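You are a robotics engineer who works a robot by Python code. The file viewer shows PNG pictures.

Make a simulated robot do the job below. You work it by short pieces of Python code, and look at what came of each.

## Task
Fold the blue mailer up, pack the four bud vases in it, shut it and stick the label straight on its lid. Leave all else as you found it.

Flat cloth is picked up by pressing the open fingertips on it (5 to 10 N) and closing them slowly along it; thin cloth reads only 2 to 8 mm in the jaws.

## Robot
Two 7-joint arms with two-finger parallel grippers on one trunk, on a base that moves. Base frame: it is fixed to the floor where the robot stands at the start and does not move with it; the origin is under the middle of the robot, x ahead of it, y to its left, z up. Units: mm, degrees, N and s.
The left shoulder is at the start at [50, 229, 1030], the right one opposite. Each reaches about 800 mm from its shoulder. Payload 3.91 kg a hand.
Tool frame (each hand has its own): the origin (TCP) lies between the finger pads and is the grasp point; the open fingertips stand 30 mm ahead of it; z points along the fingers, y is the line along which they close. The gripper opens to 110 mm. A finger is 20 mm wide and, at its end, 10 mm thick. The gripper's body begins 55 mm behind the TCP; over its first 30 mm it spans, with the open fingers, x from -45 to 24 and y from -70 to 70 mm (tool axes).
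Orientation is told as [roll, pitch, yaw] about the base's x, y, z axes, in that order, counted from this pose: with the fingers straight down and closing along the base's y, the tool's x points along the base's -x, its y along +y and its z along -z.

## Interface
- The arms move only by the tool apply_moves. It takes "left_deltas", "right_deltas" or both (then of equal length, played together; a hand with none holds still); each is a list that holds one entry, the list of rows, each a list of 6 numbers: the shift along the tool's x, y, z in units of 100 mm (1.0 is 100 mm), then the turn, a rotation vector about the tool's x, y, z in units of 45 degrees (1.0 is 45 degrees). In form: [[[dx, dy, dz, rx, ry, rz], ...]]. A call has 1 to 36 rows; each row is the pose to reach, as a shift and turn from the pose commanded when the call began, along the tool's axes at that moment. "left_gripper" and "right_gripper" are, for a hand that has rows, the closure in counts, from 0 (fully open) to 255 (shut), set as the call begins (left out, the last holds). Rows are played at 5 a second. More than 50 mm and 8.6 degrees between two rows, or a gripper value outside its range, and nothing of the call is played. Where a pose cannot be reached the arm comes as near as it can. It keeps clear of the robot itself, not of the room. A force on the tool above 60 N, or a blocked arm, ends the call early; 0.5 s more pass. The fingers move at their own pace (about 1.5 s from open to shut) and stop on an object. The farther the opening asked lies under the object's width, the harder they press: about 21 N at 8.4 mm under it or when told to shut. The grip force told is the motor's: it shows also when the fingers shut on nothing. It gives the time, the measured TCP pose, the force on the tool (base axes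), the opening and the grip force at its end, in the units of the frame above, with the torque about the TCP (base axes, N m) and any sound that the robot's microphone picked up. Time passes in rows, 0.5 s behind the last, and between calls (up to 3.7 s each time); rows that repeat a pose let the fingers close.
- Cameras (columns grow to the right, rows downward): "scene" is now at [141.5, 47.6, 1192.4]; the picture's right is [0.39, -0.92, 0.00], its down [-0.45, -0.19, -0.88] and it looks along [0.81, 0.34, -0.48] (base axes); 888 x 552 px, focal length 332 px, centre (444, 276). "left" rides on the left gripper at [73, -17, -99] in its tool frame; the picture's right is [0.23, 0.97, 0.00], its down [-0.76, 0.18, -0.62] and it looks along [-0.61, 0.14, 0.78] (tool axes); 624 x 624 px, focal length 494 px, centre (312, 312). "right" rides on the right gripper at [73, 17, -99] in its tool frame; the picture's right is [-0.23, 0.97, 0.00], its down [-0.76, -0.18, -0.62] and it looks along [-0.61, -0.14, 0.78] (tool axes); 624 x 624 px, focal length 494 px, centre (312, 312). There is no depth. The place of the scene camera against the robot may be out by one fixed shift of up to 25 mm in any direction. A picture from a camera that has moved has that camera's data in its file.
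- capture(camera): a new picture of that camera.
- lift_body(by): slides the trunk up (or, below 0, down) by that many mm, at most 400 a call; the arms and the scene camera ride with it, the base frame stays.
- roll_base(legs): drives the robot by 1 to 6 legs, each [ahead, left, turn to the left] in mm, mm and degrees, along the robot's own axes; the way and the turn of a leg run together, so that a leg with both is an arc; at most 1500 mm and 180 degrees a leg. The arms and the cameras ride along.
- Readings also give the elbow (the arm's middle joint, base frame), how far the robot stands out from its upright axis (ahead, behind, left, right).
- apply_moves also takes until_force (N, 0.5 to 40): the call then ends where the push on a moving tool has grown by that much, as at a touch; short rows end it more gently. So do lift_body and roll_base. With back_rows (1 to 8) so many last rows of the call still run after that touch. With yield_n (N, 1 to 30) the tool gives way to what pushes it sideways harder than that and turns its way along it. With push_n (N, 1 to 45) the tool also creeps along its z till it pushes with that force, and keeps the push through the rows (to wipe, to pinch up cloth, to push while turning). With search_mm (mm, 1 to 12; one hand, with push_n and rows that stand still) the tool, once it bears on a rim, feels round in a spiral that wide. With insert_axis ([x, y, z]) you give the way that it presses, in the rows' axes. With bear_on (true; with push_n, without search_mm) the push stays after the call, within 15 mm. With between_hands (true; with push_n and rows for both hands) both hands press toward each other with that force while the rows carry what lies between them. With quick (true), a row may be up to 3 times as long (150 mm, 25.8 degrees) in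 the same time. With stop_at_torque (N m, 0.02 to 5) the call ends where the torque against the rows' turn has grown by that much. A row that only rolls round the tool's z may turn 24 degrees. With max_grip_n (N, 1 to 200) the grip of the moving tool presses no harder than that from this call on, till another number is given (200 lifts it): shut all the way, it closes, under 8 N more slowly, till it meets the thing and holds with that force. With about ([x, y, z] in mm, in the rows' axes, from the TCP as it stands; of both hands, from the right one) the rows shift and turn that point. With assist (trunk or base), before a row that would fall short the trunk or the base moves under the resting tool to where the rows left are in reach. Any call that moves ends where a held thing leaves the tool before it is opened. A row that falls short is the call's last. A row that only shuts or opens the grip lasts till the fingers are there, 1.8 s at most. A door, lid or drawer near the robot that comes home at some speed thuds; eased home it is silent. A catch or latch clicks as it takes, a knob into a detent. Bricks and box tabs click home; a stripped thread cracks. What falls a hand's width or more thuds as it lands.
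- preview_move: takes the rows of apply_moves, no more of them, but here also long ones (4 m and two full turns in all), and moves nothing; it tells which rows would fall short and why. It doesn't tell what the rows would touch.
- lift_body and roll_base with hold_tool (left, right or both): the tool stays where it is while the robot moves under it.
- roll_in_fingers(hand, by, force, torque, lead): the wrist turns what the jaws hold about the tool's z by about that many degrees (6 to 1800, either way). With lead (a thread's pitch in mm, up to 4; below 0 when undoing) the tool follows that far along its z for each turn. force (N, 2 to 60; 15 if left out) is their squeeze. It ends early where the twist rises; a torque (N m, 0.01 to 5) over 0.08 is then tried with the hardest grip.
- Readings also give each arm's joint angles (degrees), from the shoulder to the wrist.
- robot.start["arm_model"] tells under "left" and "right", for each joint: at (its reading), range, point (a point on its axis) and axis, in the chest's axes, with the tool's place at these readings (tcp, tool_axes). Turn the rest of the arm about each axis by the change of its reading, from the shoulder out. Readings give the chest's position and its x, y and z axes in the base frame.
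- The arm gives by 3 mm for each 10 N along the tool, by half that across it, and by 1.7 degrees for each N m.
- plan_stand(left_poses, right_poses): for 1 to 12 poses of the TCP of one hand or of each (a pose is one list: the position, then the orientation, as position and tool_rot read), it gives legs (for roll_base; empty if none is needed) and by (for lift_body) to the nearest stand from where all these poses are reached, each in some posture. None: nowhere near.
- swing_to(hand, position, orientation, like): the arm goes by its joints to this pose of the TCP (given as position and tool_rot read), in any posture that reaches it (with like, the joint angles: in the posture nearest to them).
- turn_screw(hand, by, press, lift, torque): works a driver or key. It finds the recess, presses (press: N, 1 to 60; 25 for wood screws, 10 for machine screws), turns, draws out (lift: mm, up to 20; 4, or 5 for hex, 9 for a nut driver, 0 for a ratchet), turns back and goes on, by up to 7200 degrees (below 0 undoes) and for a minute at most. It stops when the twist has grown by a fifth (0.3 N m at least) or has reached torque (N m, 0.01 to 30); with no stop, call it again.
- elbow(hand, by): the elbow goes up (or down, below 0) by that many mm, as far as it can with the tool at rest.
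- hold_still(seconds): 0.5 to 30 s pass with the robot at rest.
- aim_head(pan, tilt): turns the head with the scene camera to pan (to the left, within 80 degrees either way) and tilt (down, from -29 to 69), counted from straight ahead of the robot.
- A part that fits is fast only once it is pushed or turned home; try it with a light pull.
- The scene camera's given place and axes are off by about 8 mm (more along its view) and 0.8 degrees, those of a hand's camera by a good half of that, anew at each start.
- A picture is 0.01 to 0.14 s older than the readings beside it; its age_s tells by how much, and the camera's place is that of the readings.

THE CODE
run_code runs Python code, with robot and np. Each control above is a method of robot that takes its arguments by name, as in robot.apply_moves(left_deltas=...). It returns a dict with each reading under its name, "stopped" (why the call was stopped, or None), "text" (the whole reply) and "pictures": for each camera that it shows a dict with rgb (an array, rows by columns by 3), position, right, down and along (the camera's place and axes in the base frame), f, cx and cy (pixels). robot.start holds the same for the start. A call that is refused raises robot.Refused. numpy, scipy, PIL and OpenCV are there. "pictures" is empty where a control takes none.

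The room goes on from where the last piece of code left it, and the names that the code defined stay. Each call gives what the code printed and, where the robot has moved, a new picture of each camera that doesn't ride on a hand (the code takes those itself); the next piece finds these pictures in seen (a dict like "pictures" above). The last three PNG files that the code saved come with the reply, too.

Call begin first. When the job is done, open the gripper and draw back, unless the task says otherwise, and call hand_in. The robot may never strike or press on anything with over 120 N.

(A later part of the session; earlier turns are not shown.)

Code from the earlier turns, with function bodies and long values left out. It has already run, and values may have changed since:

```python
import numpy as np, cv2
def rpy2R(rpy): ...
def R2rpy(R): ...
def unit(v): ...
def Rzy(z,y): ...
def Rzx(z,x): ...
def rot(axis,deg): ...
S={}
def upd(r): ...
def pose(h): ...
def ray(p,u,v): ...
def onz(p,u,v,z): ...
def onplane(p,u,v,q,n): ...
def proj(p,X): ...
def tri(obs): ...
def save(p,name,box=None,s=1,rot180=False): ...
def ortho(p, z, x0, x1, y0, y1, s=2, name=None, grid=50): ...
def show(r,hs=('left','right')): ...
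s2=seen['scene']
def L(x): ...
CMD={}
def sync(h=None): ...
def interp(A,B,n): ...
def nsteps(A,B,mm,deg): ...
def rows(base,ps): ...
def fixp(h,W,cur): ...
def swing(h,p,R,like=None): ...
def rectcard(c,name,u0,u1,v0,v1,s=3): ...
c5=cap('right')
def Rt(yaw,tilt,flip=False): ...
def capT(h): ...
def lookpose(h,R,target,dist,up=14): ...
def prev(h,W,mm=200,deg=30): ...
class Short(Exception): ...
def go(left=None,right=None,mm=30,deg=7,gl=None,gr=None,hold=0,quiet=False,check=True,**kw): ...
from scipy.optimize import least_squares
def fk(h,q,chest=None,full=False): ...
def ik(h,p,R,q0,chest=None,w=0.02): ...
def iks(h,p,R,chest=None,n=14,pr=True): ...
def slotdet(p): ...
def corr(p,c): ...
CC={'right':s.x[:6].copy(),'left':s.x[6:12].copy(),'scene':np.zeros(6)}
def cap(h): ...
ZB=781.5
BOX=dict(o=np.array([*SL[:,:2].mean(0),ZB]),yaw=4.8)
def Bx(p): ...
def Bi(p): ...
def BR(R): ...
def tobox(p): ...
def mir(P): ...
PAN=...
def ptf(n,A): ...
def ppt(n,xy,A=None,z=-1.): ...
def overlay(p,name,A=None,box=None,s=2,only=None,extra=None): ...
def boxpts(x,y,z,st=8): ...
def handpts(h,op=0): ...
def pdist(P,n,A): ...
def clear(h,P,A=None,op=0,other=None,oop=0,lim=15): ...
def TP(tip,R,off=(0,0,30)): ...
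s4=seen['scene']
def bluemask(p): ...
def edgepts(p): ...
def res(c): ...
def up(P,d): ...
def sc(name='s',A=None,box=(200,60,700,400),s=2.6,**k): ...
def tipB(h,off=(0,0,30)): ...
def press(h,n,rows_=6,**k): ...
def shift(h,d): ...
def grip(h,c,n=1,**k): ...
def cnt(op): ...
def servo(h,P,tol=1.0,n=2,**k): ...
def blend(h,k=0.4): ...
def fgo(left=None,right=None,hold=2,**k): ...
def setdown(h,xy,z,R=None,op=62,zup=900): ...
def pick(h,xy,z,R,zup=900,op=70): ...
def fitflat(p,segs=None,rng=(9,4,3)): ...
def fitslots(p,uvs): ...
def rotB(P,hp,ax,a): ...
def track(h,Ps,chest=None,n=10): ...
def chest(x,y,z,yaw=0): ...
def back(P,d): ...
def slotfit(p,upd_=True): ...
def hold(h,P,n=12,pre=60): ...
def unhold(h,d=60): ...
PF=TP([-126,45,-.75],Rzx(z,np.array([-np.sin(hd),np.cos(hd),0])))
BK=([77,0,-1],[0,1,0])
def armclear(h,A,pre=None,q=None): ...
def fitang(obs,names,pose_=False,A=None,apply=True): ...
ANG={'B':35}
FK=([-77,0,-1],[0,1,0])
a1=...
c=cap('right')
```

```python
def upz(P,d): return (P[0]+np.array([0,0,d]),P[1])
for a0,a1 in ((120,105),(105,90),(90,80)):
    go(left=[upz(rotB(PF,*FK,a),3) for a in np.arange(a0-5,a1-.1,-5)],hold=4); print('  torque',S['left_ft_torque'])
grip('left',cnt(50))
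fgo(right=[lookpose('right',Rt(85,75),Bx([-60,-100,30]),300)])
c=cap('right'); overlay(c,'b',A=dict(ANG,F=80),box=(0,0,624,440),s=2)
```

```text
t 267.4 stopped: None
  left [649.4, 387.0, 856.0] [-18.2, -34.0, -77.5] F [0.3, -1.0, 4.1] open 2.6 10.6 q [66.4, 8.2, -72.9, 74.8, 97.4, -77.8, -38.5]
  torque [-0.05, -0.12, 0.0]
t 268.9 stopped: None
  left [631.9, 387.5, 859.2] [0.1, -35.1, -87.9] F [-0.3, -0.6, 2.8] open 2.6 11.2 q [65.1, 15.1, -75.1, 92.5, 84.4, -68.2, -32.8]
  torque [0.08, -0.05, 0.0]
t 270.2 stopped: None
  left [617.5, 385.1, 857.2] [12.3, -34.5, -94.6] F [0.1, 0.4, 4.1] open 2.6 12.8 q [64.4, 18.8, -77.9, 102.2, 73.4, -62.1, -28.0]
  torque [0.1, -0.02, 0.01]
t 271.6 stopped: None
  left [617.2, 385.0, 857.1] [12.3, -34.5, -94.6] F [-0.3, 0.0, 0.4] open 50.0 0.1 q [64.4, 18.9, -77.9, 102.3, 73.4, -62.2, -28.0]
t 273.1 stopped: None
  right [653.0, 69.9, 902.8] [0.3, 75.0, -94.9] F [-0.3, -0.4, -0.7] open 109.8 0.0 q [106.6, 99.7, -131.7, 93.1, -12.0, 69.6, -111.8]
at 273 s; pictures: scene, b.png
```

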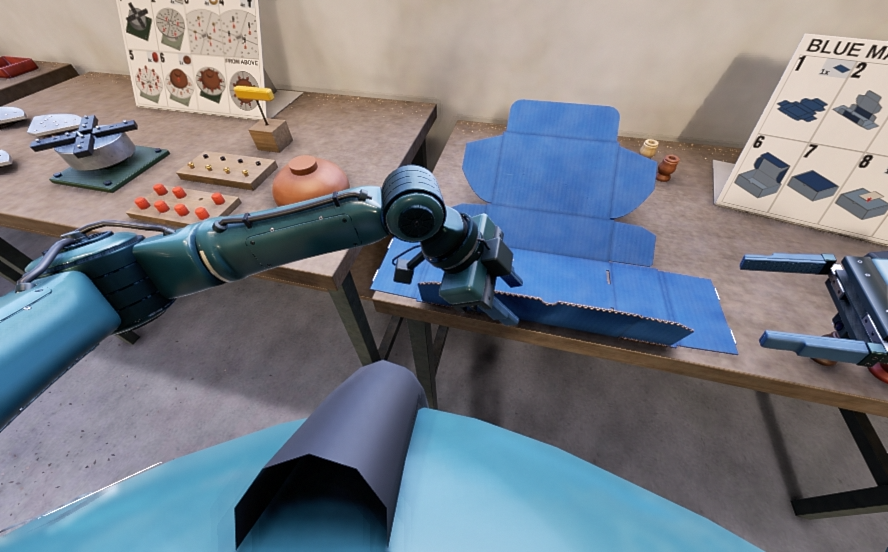

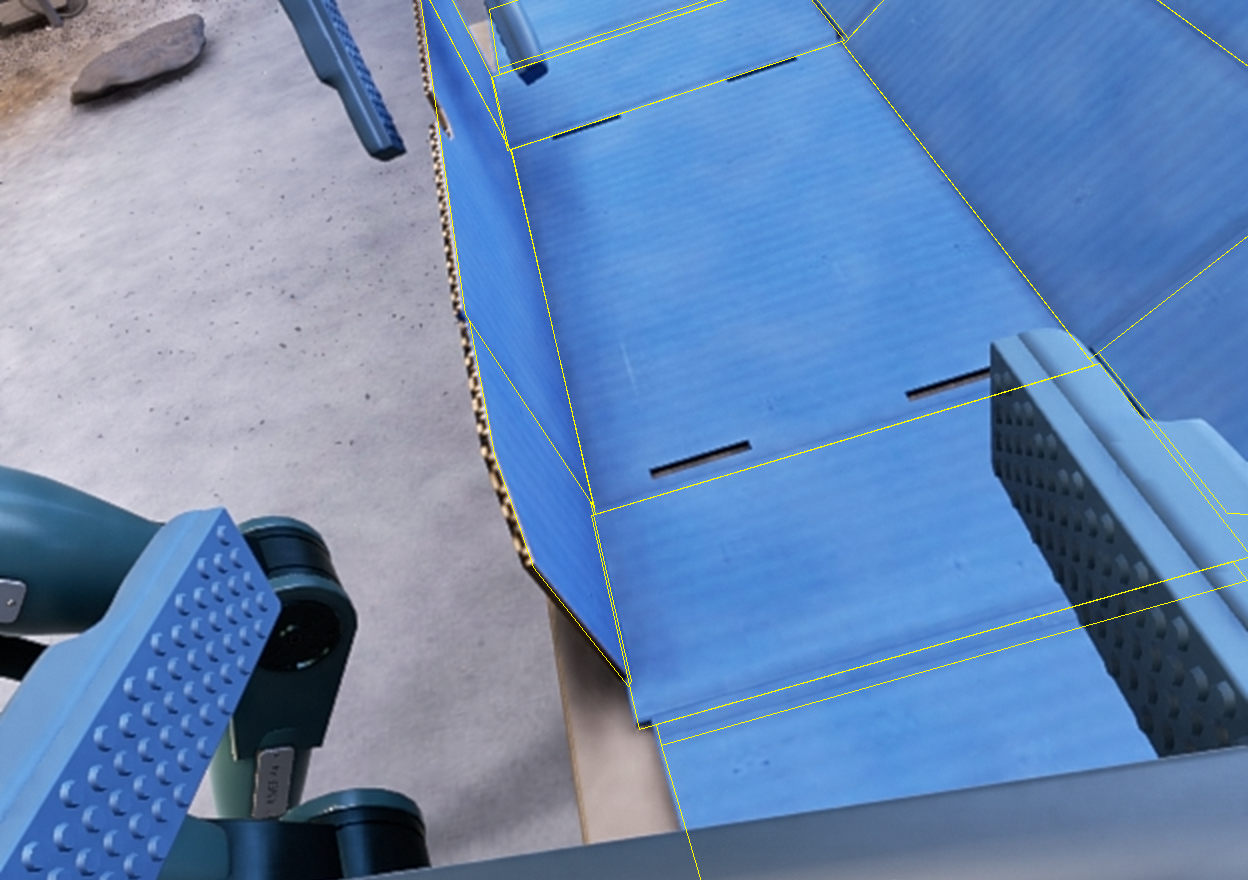

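```python
ANG['F']=80
slotfit(c)
grip('left',255,max_grip_n=15); grip('left',255,n=2)
sync('left'); P80=CMD['left']; FK2=([-77,0,0.5],[0,1,0])
go(left=[rotB(P80,*FK2,a) for a in np.arange(5,50.1,5)],hold=4); print('  torque',S['left_ft_torque'])
c1=cap('right'); overlay(c1,'a',A=dict(ANG,F=128),box=(0,0,624,440),s=2)
go(left=[rotB(P80,*FK2,a) for a in np.arange(45,9.9,-5)],hold=3); print('  torque',S['left_ft_torque'])
grip('left',cnt(40))
c=cap('right'); overlay(c,'b',A=dict(ANG,F=90),box=(0,0,624,440),s=2)
```

```text
slot [ -40.6 -112. ] [ -41.6 -110. ]
t 275.0 stopped: None
  left [617.6, 385.1, 857.2] [12.4, -34.5, -94.6] F [-0.3, 0.2, -0.2] open 2.7 21.3 q [64.2, 18.8, -78.0, 102.1, 73.2, -61.9, -28.2]
t 275.5 stopped: None
  left [617.7, 385.1, 857.2] [12.5, -34.5, -94.6] F [-0.6, -0.2, -0.1] open 2.7 12.8 q [64.2, 18.8, -78.0, 102.1, 73.2, -61.9, -28.2]
t 278.4 stopped: None
  left [681.0, 389.5, 841.5] [-45.8, -26.3, -63.3] F [-0.4, 0.0, 3.6] open 2.8 12.7 q [70.6, -13.8, -70.3, 22.9, 108.8, -99.8, -53.5]
  torque [-0.18, 0.01, 0.04]
t 280.9 stopped: None
  left [632.1, 385.8, 858.7] [0.1, -35.1, -87.8] F [0.3, -0.3, 2.8] open 2.8 13.2 q [65.9, 15.3, -76.4, 92.2, 85.1, -66.9, -32.9]
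  torque [0.0, -0.03, 0.01]
t 281.6 stopped: None
  left [632.6, 386.5, 857.9] [0.1, -35.1, -87.8] F [0.1, -0.9, -0.1] open 39.7 0.0 q [65.8, 15.3, -76.5, 92.2, 85.0, -66.8, -32.9]
at 282 s; pictures: scene, a.png, b.png
```

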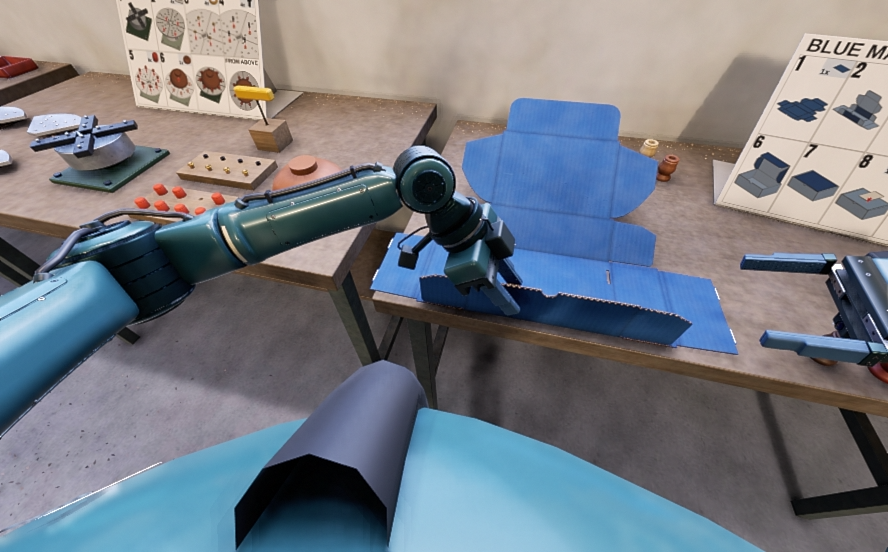

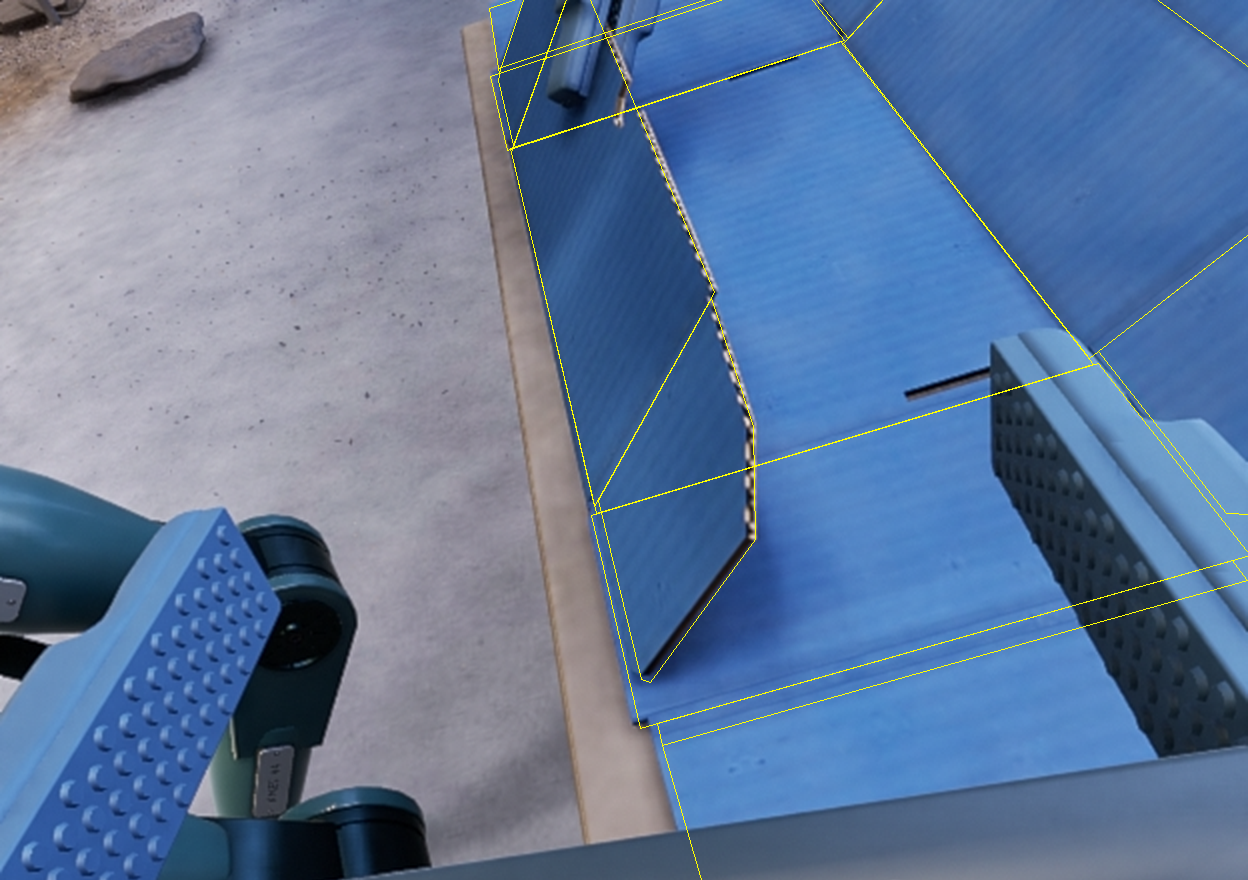

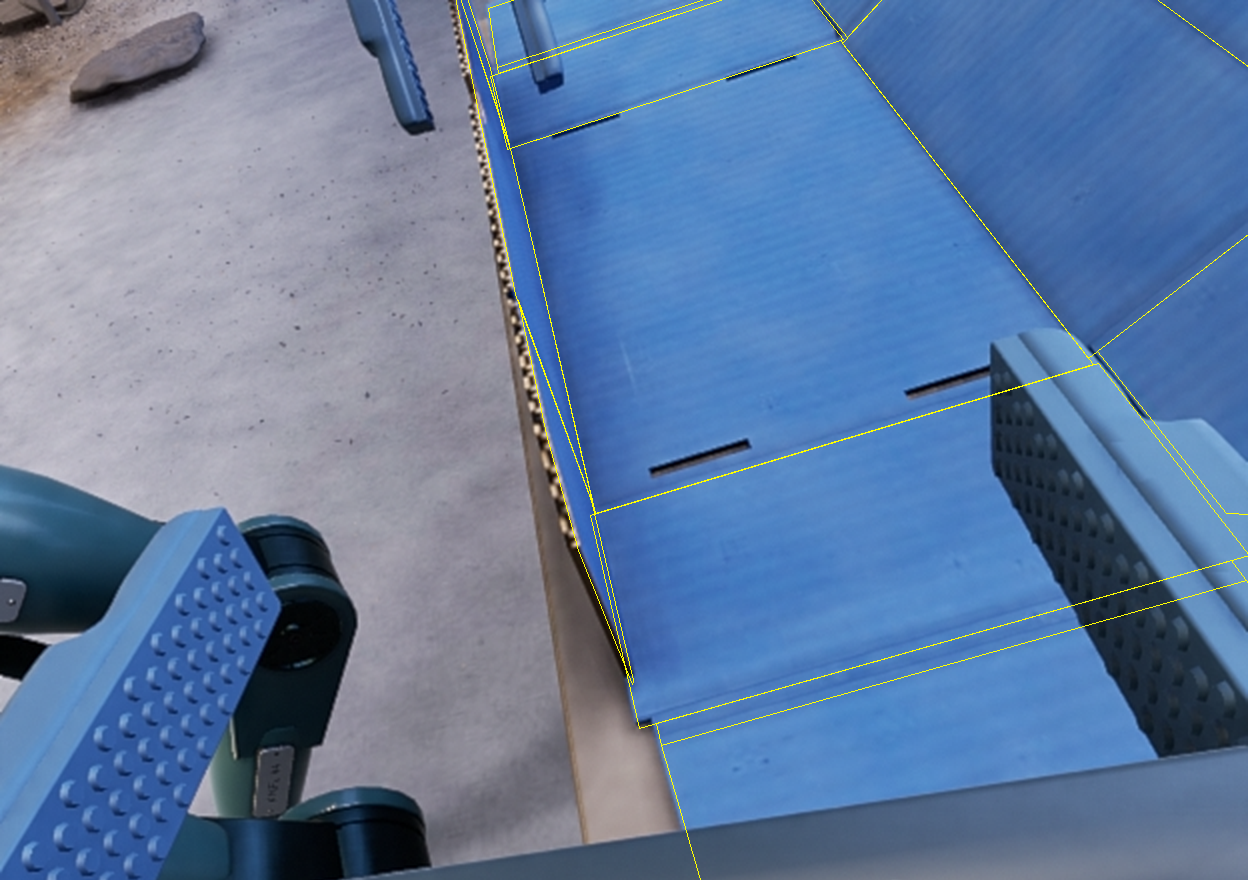

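```python
ANG['F']=89.5
BOX['o']=Bx([-1,2,0])
grip('left',255,max_grip_n=15); grip('left',255,n=2); sync('left')
def movebox(h,xy,yaw,mm=8,**k):
    p,R=CMD[h]; Q=rot([0,0,1],yaw-BOX['yaw']); o=np.array([*xy,ZB])
    r=go(**{h:[(o+Q@(p-BOX['o']),Q@R)]},mm=mm,deg=2,hold=2,**k); BOX.update(o=o,yaw=yaw)
movebox('left',(662,325),1.35)
grip('left',cnt(40)); sync('left')
fgo(left=[up(CMD['left'],110)])
c5c=corr(c5,CC['right']); s2c=corr(s2,CC['scene']); s4c=corr(s4,CC['scene'])
for a,b,d in [((571,436),(532,333),(753,221)),((796,325),(568,326),(787,211)),((969,666),(614,363),(866,261)),((726,775),(573,376),(828,276)),((485,397),(513,328),(719,220)),((820,226),(567,318),(778,201))]:
    print(tri([(c5c,a[0]/2,a[1]/2),(s2c,*b),(s4c,*d)]))
p=sc('a',box=(300,50,800,450))
```

```text
t 283.2 stopped: None
  left [632.7, 386.5, 858.2] [0.2, -35.1, -87.8] F [0.5, 0.4, -0.9] open 2.9 19.2 q [65.8, 15.3, -76.5, 92.2, 85.0, -66.8, -32.8]
t 283.7 stopped: None
  left [632.7, 386.5, 858.2] [0.2, -35.1, -87.8] F [0.1, 0.0, 0.1] open 2.9 12.6 q [65.8, 15.3, -76.5, 92.3, 85.0, -66.8, -32.8]
t 285.4 stopped: None
  left [584.9, 384.9, 857.6] [0.1, -35.1, -88.8] F [0.1, 0.4, -0.2] open 2.9 12.7 q [64.0, 19.0, -77.7, 103.3, 81.4, -66.3, -26.0]
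t 286.4 stopped: None
  left [584.9, 385.0, 857.5] [0.1, -35.1, -88.8] F [-0.3, 0.7, -0.4] open 40.0 0.1 q [64.0, 19.0, -77.7, 103.3, 81.4, -66.4, -26.0]
t 287.7 stopped: None
  left [584.8, 383.0, 969.2] [0.1, -35.1, -88.8] F [0.0, 0.5, 0.8] open 40.0 0.0 q [75.4, 17.7, -70.6, 106.0, 91.5, -74.6, -19.2]
(array([ 817.1, -162.8,  857.9]), [1.3, 1.7, 2.9])
(array([ 843.2, -234.6,  855.4]), [1.1, 2.2, 3.2])
(array([ 734.9, -271.4,  857.1]), [1.3, 1.8, 0.6])
(array([ 709. , -200.3,  855.3]), [1.2, 2.0, 1.1])
(array([ 839.4, -132.5,  846.7]), [3.1, 4.6, 3.7])
(array([ 876.1, -244.7,  850.9]), [1.6, 1.4, 2.8])
at 288 s; pictures: scene, a.png
```

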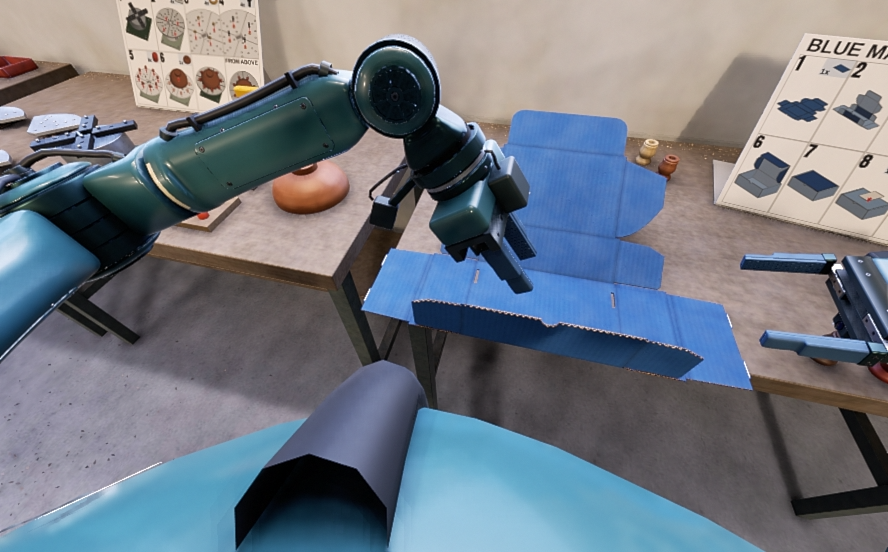

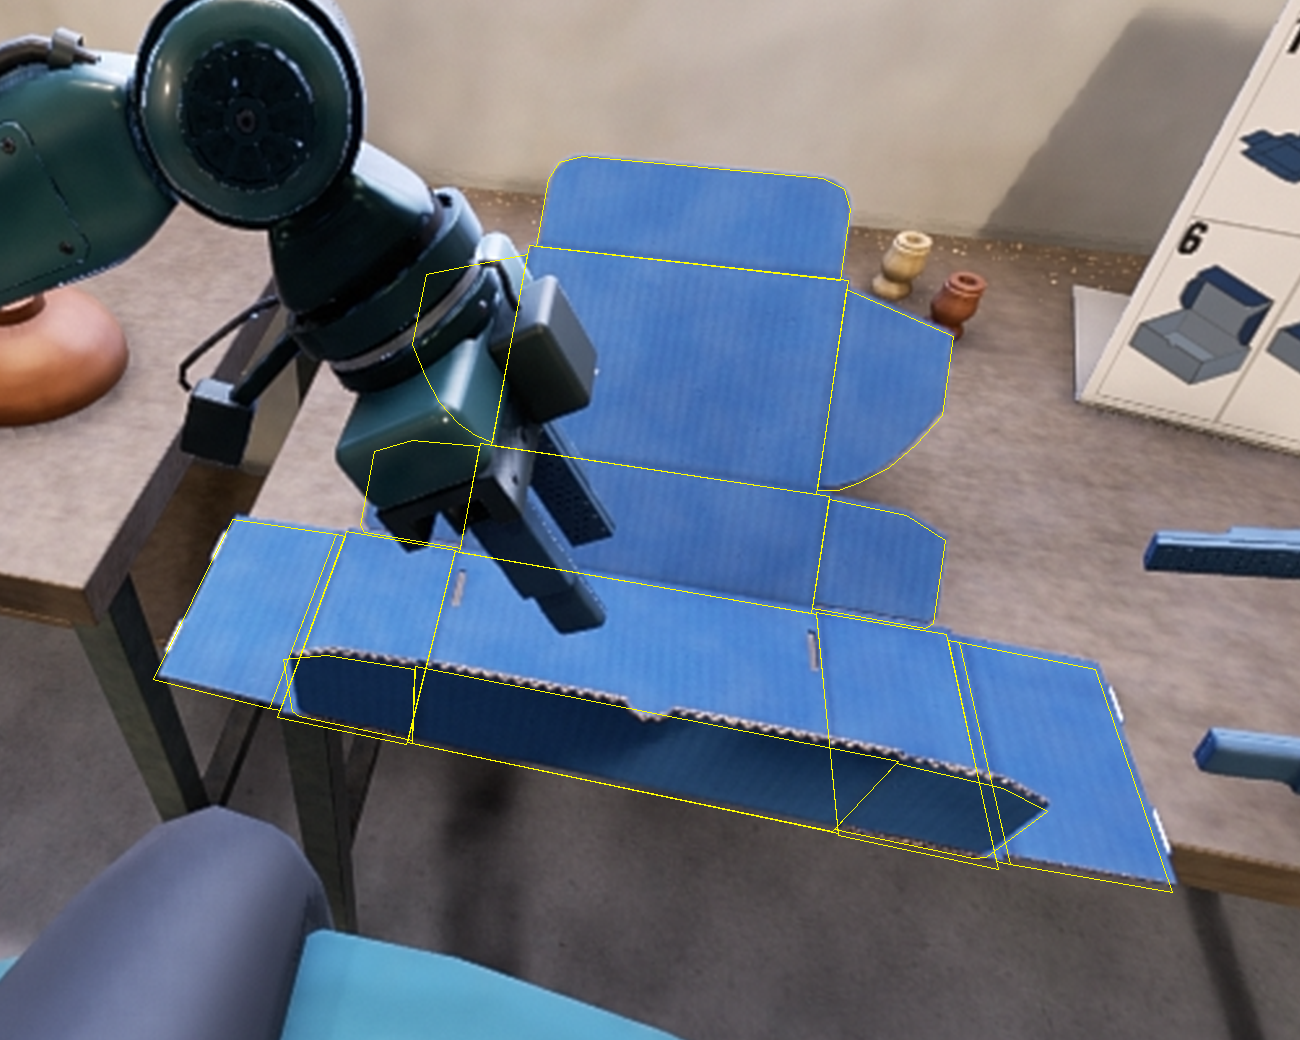

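```python
def pushpose(n,xy,A,Rb,toolpt=(0,0,0),gap=0.,op=0,side=-1):
    """place toolpt of the hand over flat point xy of panel n, shifted along the normal till the fingers just touch (side -1: outer face)"""
    Rp,t=ptf(n,A); nrm=Rp[:,2]*side; c=ppt(n,xy,A); f,_=handpts('right',op); f=f@Rb.T
    base=c-Rb@np.array(toolpt,float)
    Q=(f+base-t)@Rp; poly=np.array(PAN[n][3],float)
    cr=np.array([(b-a)[0]*(Q[:,1]-a[1])-(b-a)[1]*(Q[:,0]-a[0]) for a,b in zip(poly,np.roll(poly,-1,0))]); ins=(cr>=0).all(0)|(cr<=0).all(0)
    s=((Q[ins,2]+1)*side).min()
    return (Bx(base+nrm*(1.5+gap-s)),BR(Rb))
HO=TP([-5,138,0],Rt(-90,45),(-10,0,30))
Rp=Rt(90,65)
for b in (35,60,90,110,128):
    A=dict(ANG,B=b,lid=0); P=pushpose('fR',(240,-170),A,Rp)
    print(b,P[0],clear('right',P,A,lim=25),clear('left',HO,A,op=45,lim=25))
ch=chest(280,330,1104,15)
Ws=[pushpose('fR',(240,-170),dict(ANG,B=b,lid=0),Rp) for b in range(30,131,10)]
track('right',Ws,ch,n=8); iks('left',*HO,chest=ch,n=8); print(S['left_joint angles'],S['right_joint angles'])
```

```text
35 [888.3 160.3 857.1] {'f:fR': 0.5, 'zf': 53.9, 'zb': 58.0} {'BODY:eFL': 7.5, 'f:oL': 0.0, 'zf': 0.0, 'zb': 35.0}
60 [842.5 159.2 911.2] {'f:fR': 0.5, 'zf': 108.0, 'zb': 112.0} {'BODY:eFL': 7.5, 'f:oL': 0.0, 'zf': 0.0, 'zb': 35.0}
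90 [759.5 157.3 943.5] {'f:fR': 0.5, 'zf': 140.3, 'zb': 144.0} {'BODY:eFL': 7.5, 'BODY:eBL': 13.5, 'f:oL': 0.0, 'BODY:fL': 24.7, 'zf': 0.0, 'zb': 35.0}
110 [705.5 156.  940.3] {'f:fR': 0.5, 'zf': 137.1, 'zb': 141.0} {'BODY:eFL': 7.5, 'BODY:eBL': 8.9, 'f:oL': 0.0, 'BODY:fL': -0.7, 'zf': 0.0, 'zb': 35.0}
128 [660.6 154.9 923. ] {'f:fR': 0.5, 'zf': 119.7, 'zb': 124.0} {'BODY:eFL': 7.5, 'f:eBL': -0.2, 'BODY:eBL': 15.7, 'f:oL': 0.0, 'BODY:fL': 3.1, 'zf': 0.0, 'zb': 35.0}
   right [ 52.  52. -56.  56. -43.  74. -95.] -> [  42.  100.  -69.  124.  -18.   44. -103.] minmargin 20 maxerr 0.0 elbow z 997
   right [ 37.  29.   5.  56.  86. -99.  95.] -> [-24.  51.  27. 124. 116. -76. 116.] minmargin 20 maxerr 0.0 elbow z 925
   right [  88.    7.  129.   56.  -69. -107.   40.] -> [ 126.   11.  141.  124. -107.  -91.   -3.] minmargin 6 maxerr 0.0 elbow z 1081
   left [ 50.  40. -67. 102.  96. -63. 123.] margin 42 elbow [410. 792. 948.]
   left [ 56.  41. -76. 102. -79.  57. -58.] margin 42 elbow [419. 802. 972.]
[75.4, 17.7, -70.6, 106.0, 91.5, -74.6, -19.2] [106.3, 99.7, -131.4, 93.1, -12.0, 69.6, -111.7]
at 288 s; pictures: none, as the robot has not moved
```

```python
fgo(right=[(np.array([680,60,1000.]),Rp)],gr=255,max_grip_n=200)
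swing('left',[600,480,1020],Rt(-80,10),like=[70,41,-76,110,-90,80,-20])
a=np.radians(S['robot x, y, heading'][2]); d=np.array([275,330])-np.array(S['robot x, y, heading'][:2])
r=upd(robot.roll_base(legs=[[float(d[0]*np.cos(a)+d[1]*np.sin(a)),float(-d[0]*np.sin(a)+d[1]*np.cos(a)),0]])); sync(); print(S['robot x, y, heading'],r['stopped'])
fgo(left=[lookpose('left',Rt(-80,20),Bx([10,0,0]),330)],gl=cnt(30))
c=cap('left'); slotfit(c); overlay(c,'a',box=(0,0,624,440),s=2)
H1=TP([-15,55,0],Rt(-90,0)); print(clear('left',H1,dict(ANG,B=97,lid=3),op=30,lim=30))
```

```text
t 289.3 stopped: None
  right [680.5, 60.7, 999.7] [-0.4, 65.1, -90.4] F [0.2, 0.2, 0.1] open 0.1 14.6 q [108.9, 97.4, -110.8, 91.2, -27.5, 80.6, -87.6]
t 293.9 stopped: None
  left [599.9, 481.2, 1019.6] [-0.1, 10.0, 99.9] F [0.1, -0.3, 0.9] open 40.0 0.1 q [94.0, 20.5, -74.7, 100.5, -80.8, 95.9, -13.4]
[272.1, 327.7, 15.2] None
t 296.6 stopped: None
  left [683.3, 338.3, 991.0] [0.0, 19.8, 99.8] F [0.8, 1.0, -0.3] open 29.6 0.1 q [89.1, 8.3, -76.0, 93.7, -86.7, 84.3, -9.9]
slot [ -40.6 -112. ] [ -40.4 -110.6]
slot [-40.6 112. ] [-41.  113.3]
{'o': array([661.9, 326.4, 781.5]), 'yaw': np.float64(1.5024757152572417)}
{'f:base': 0.0, 'BODY:F': 7.0, 'BODY:B': 14.2, 'BODY:eFL': 17.5, 'BODY:eBL': 21.7, 'BODY:lid': -0.4, 'BODY:fL': 6.5, 'BODY:T': -0.9, 'zf': 0.0, 'zb': 85.0}
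at 297 s; pictures: scene, a.png
```

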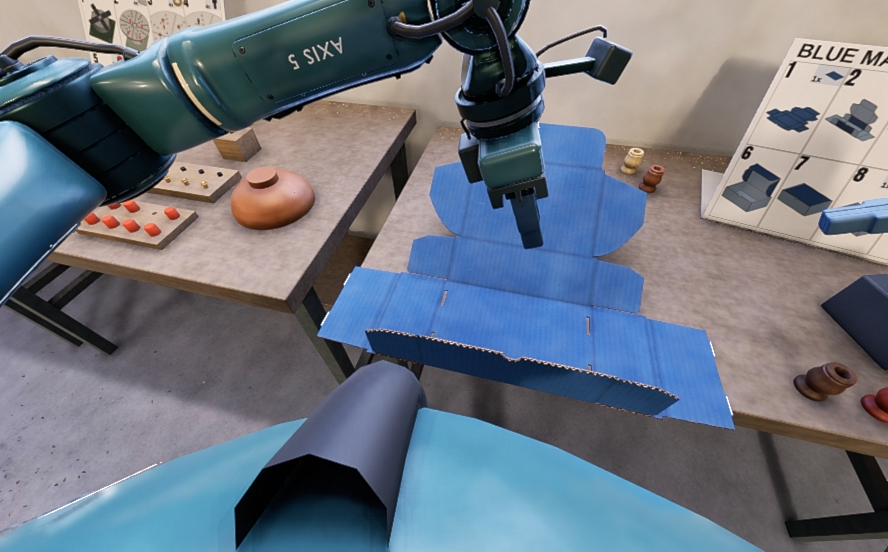

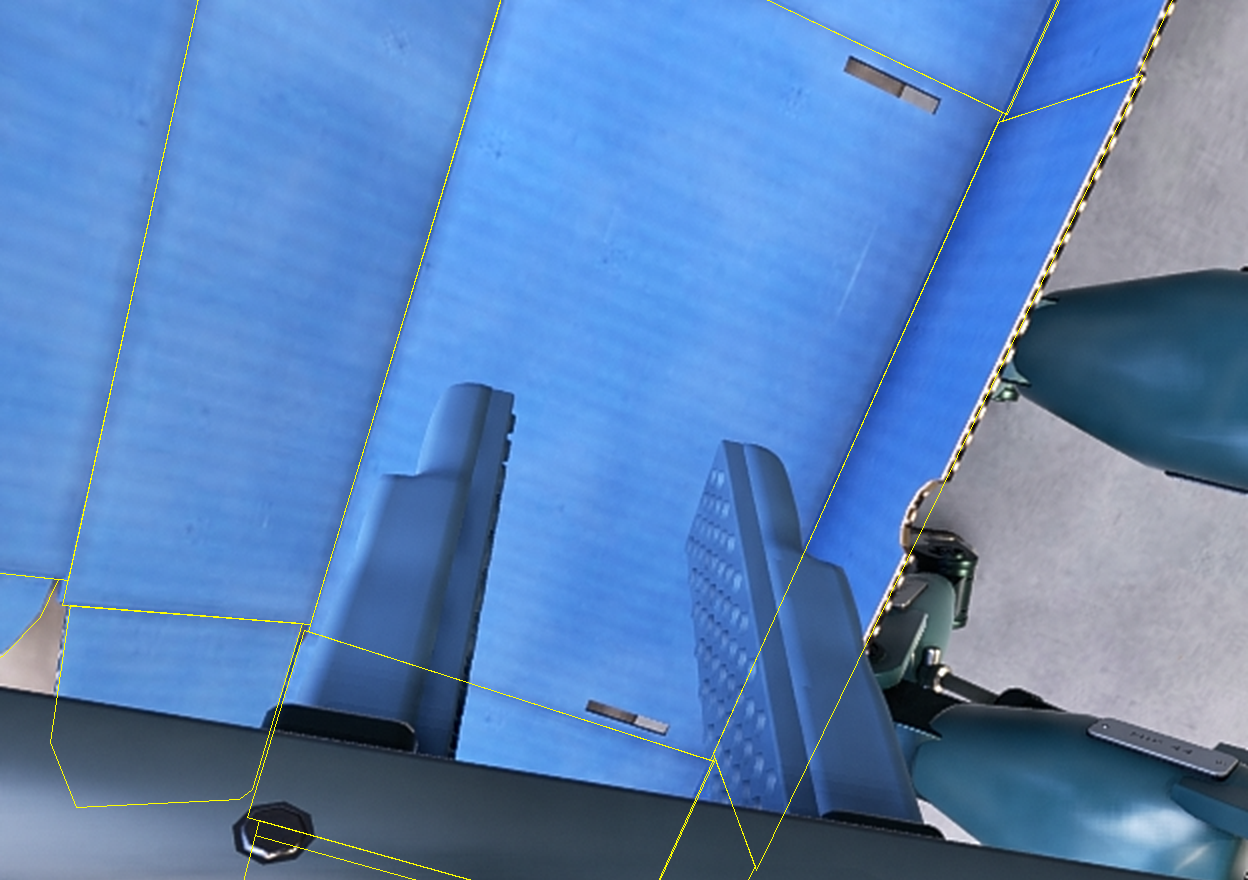

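```python
H1=TP([-10,40,0],Rt(-90,0)); print(clear('left',H1,dict(ANG,B=90,lid=3),op=30,lim=30))
hold('left',H1,20,pre=120)
PB=lambda b,xy=(240,-170): pushpose('fR',xy,dict(ANG,B=b,lid=0,fR=0),Rp)
P=PB(26); print(clear('right',P,lim=25))
Pout=(P[0]+rot([0,0,1],BOX['yaw'])@np.array([0,-60,12.]),P[1])
fgo(right=[up(Pout,90),Pout]); print(S['right_elbow'])
fgo(right=[P],mm=15)
go(right=[PB(b) for b in range(30,61,5)],hold=2); print(S['left_force'])
go(right=[PB(b) for b in range(65,93,3)],hold=3); print(S['left_force'])
c=cap('left'); A=dict(ANG,B=90,lid=0); overlay(c,'a',A,box=(0,0,624,440),s=2); p=sc('b',A,box=(300,50,800,450))
```

```text
{'f:base': 0.0, 'BODY:F': 7.3, 'BODY:B': 17.8, 'BODY:lid': 13.9, 'BODY:fL': 26.0, 'BODY:T': 25.8, 'zf': 0.0, 'zb': 85.0}
  >> ["stopped in row 6 (left hand): the force on the tool changed by as much as was asked; the commanded pose now lies on the row's line, as far along as the tool got"]
t 301.8 stopped: None
  left [650.2, 365.3, 812.2] [-0.1, -0.1, 91.5] F [-2.2, 3.0, 19.8] open 29.4 0.1 q [79.8, 4.6, -96.5, 93.6, -100.6, 83.5, -13.5]
{'zf': 31.1, 'zb': 35.0}
t 305.3 stopped: None
  right [901.3, 101.8, 849.0] [0.2, 64.7, -88.2] F [-0.7, -0.6, -1.0] open 0.1 14.2 q [76.0, 53.3, -106.3, 41.8, -7.6, 79.9, -112.3]
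  !! err right [ 1.4 -0.8  2.6] 0.3
[629.9, -60.7, 1046.4]
t 306.8 stopped: None
  right [899.2, 163.5, 834.8] [0.0, 65.2, -88.6] F [-0.1, 0.0, -0.2] open 0.1 14.8 q [75.0, 51.2, -104.6, 49.6, -8.3, 70.3, -110.3]
t 308.7 stopped: None
  right [842.5, 160.9, 911.3] [0.1, 65.2, -88.5] F [1.1, -0.1, -1.6] open 0.1 14.5 q [89.9, 68.0, -109.9, 78.9, -14.2, 60.9, -99.5]
[-2.5, 3.4, 20.1]
t 311.4 stopped: None
  right [755.9, 157.9, 943.6] [0.0, 65.2, -88.6] F [1.4, -0.4, -1.3] open 0.1 15.0 q [94.6, 84.5, -108.5, 103.5, -23.8, 54.7, -89.4]
[-3.3, 2.5, 19.0]
at 311 s; pictures: scene, a.png, b.png
```

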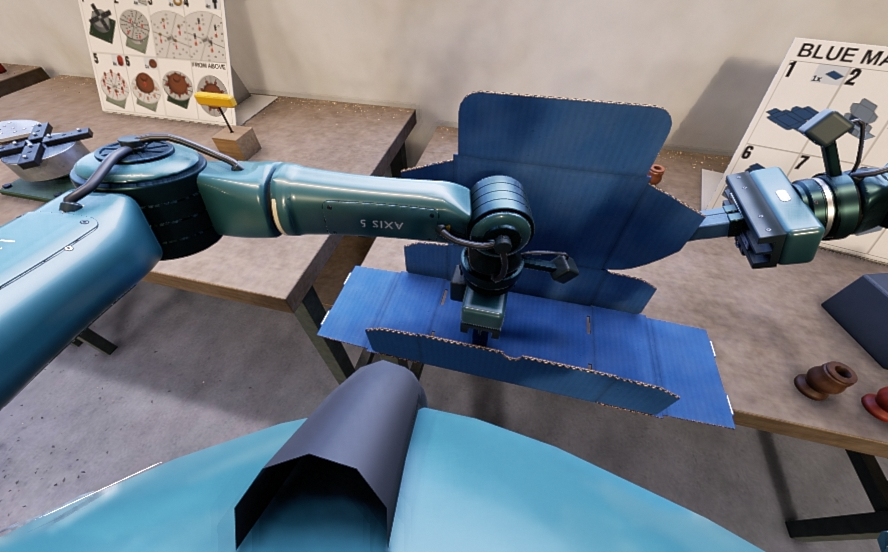

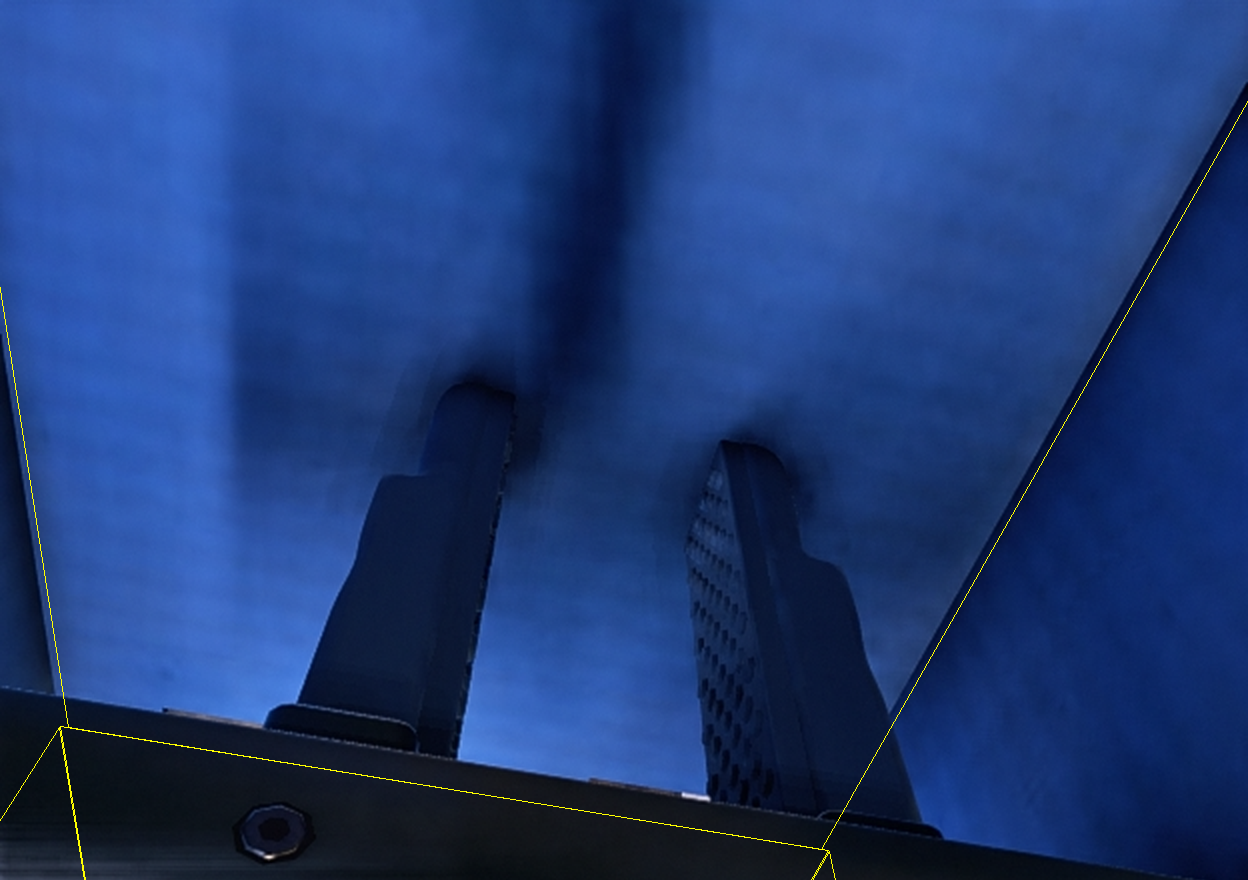

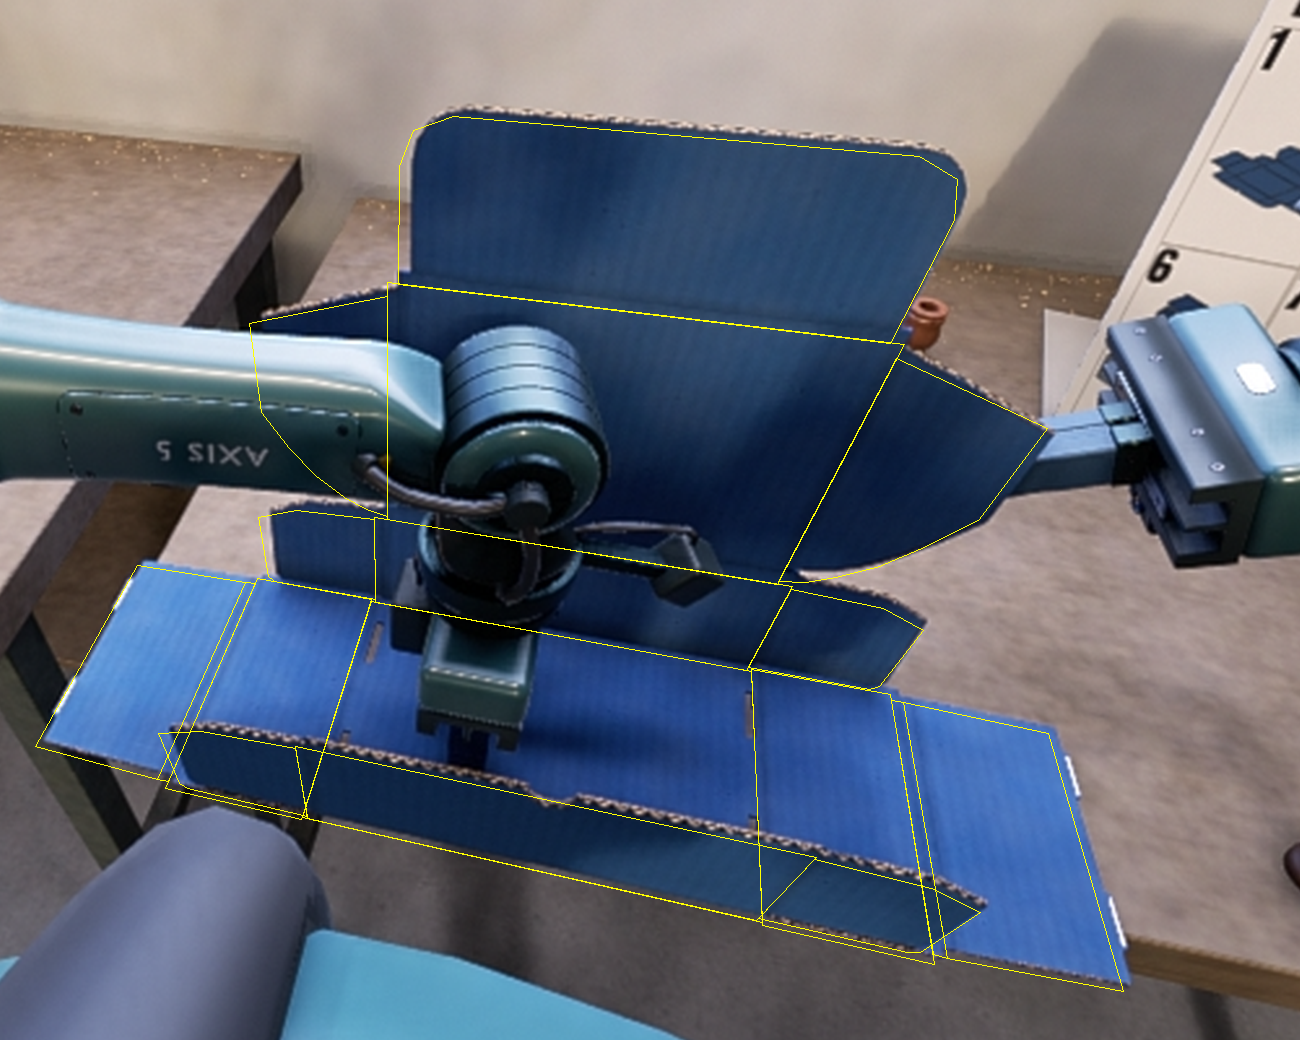

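```python
go(right=[PB(b) for b in range(85,44,-5)],hold=2)
unhold('left',110)
HO=TP([-3,150,0],Rt(-90,52),(-10,0,30))
for b in (100,110,120,130): print(b,clear('left',HO,dict(ANG,B=b-4,lid=6),op=40,lim=25))
fgo(left=[up(HO,110)],gl=cnt(40))
c=cap('left'); overlay(c,'a',dict(ANG,B=50,lid=0),box=(0,0,624,440),s=2)
hold('left',HO,25)
go(right=[PB(b) for b in range(50,91,5)],hold=2); print(S['left_force'])
go(right=[PB(b) for b in range(95,116,5)],hold=2); print(S['left_force'])
p=sc('b',dict(ANG,B=110,lid=6),box=(300,50,800,450))
```

```text
t 313.7 stopped: None
  right [874.0, 161.7, 880.6] [0.0, 65.3, -88.5] F [0.4, 0.7, -0.3] open 0.1 14.1 q [82.0, 60.2, -106.4, 65.4, -11.4, 65.0, -104.9]
  !! err left [0.9 1.1 3.7] 0.4
100 {'BODY:eFL': 17.8, 'BODY:eBL': 17.9, 'f:oL': 0.0, 'BODY:iL': 24.8, 'BODY:fL': 6.6, 'zf': 0.0, 'zb': 25.0}
110 {'BODY:eFL': 17.8, 'BODY:eBL': 18.9, 'f:oL': 0.0, 'BODY:iL': 24.8, 'BODY:fL': -0.2, 'zf': 0.0, 'zb': 25.0}
120 {'BODY:eFL': 17.8, 'BODY:eBL': 21.0, 'f:oL': 0.0, 'BODY:iL': 24.8, 'BODY:fL': -0.3, 'zf': 0.0, 'zb': 25.0}
130 {'BODY:eFL': 17.8, 'f:eBL': 6.4, 'BODY:eBL': 24.7, 'f:oL': 0.0, 'BODY:iL': 24.8, 'BODY:fL': 19.8, 'zf': 0.0, 'zb': 25.0}
t 317.1 stopped: None
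  left [653.9, 493.4, 915.8] [-0.6, 52.3, 91.1] F [-0.5, 0.0, 0.3] open 39.9 0.1 q [60.9, 45.4, -65.4, 105.3, -67.2, 64.6, -56.4]
  >> ["stopped in row 7 (left hand): the force on the tool changed by as much as was asked; the commanded pose now lies on the row's line, as far along as the tool got"]
t 321.9 stopped: None
  left [656.8, 474.7, 807.9] [-0.7, 53.5, 91.1] F [-0.4, 0.9, 28.3] open 39.9 0.1 q [49.9, 40.0, -69.2, 96.5, -72.1, 57.5, -67.9]
t 324.2 stopped: None
  right [759.8, 158.1, 943.0] [0.3, 65.3, -88.3] F [1.4, 0.8, -0.3] open 0.1 14.2 q [90.4, 83.5, -105.2, 102.1, -23.5, 54.6, -90.5]
[0.4, 1.2, 37.1]
t 325.7 stopped: None
  right [692.2, 156.5, 937.0] [0.4, 65.2, -88.3] F [3.3, -1.5, -0.1] open 0.1 15.1 q [87.9, 94.1, -105.0, 116.4, -27.5, 50.2, -89.7]
[-0.2, 1.4, 36.3]
at 326 s; pictures: scene, a.png, b.png
```

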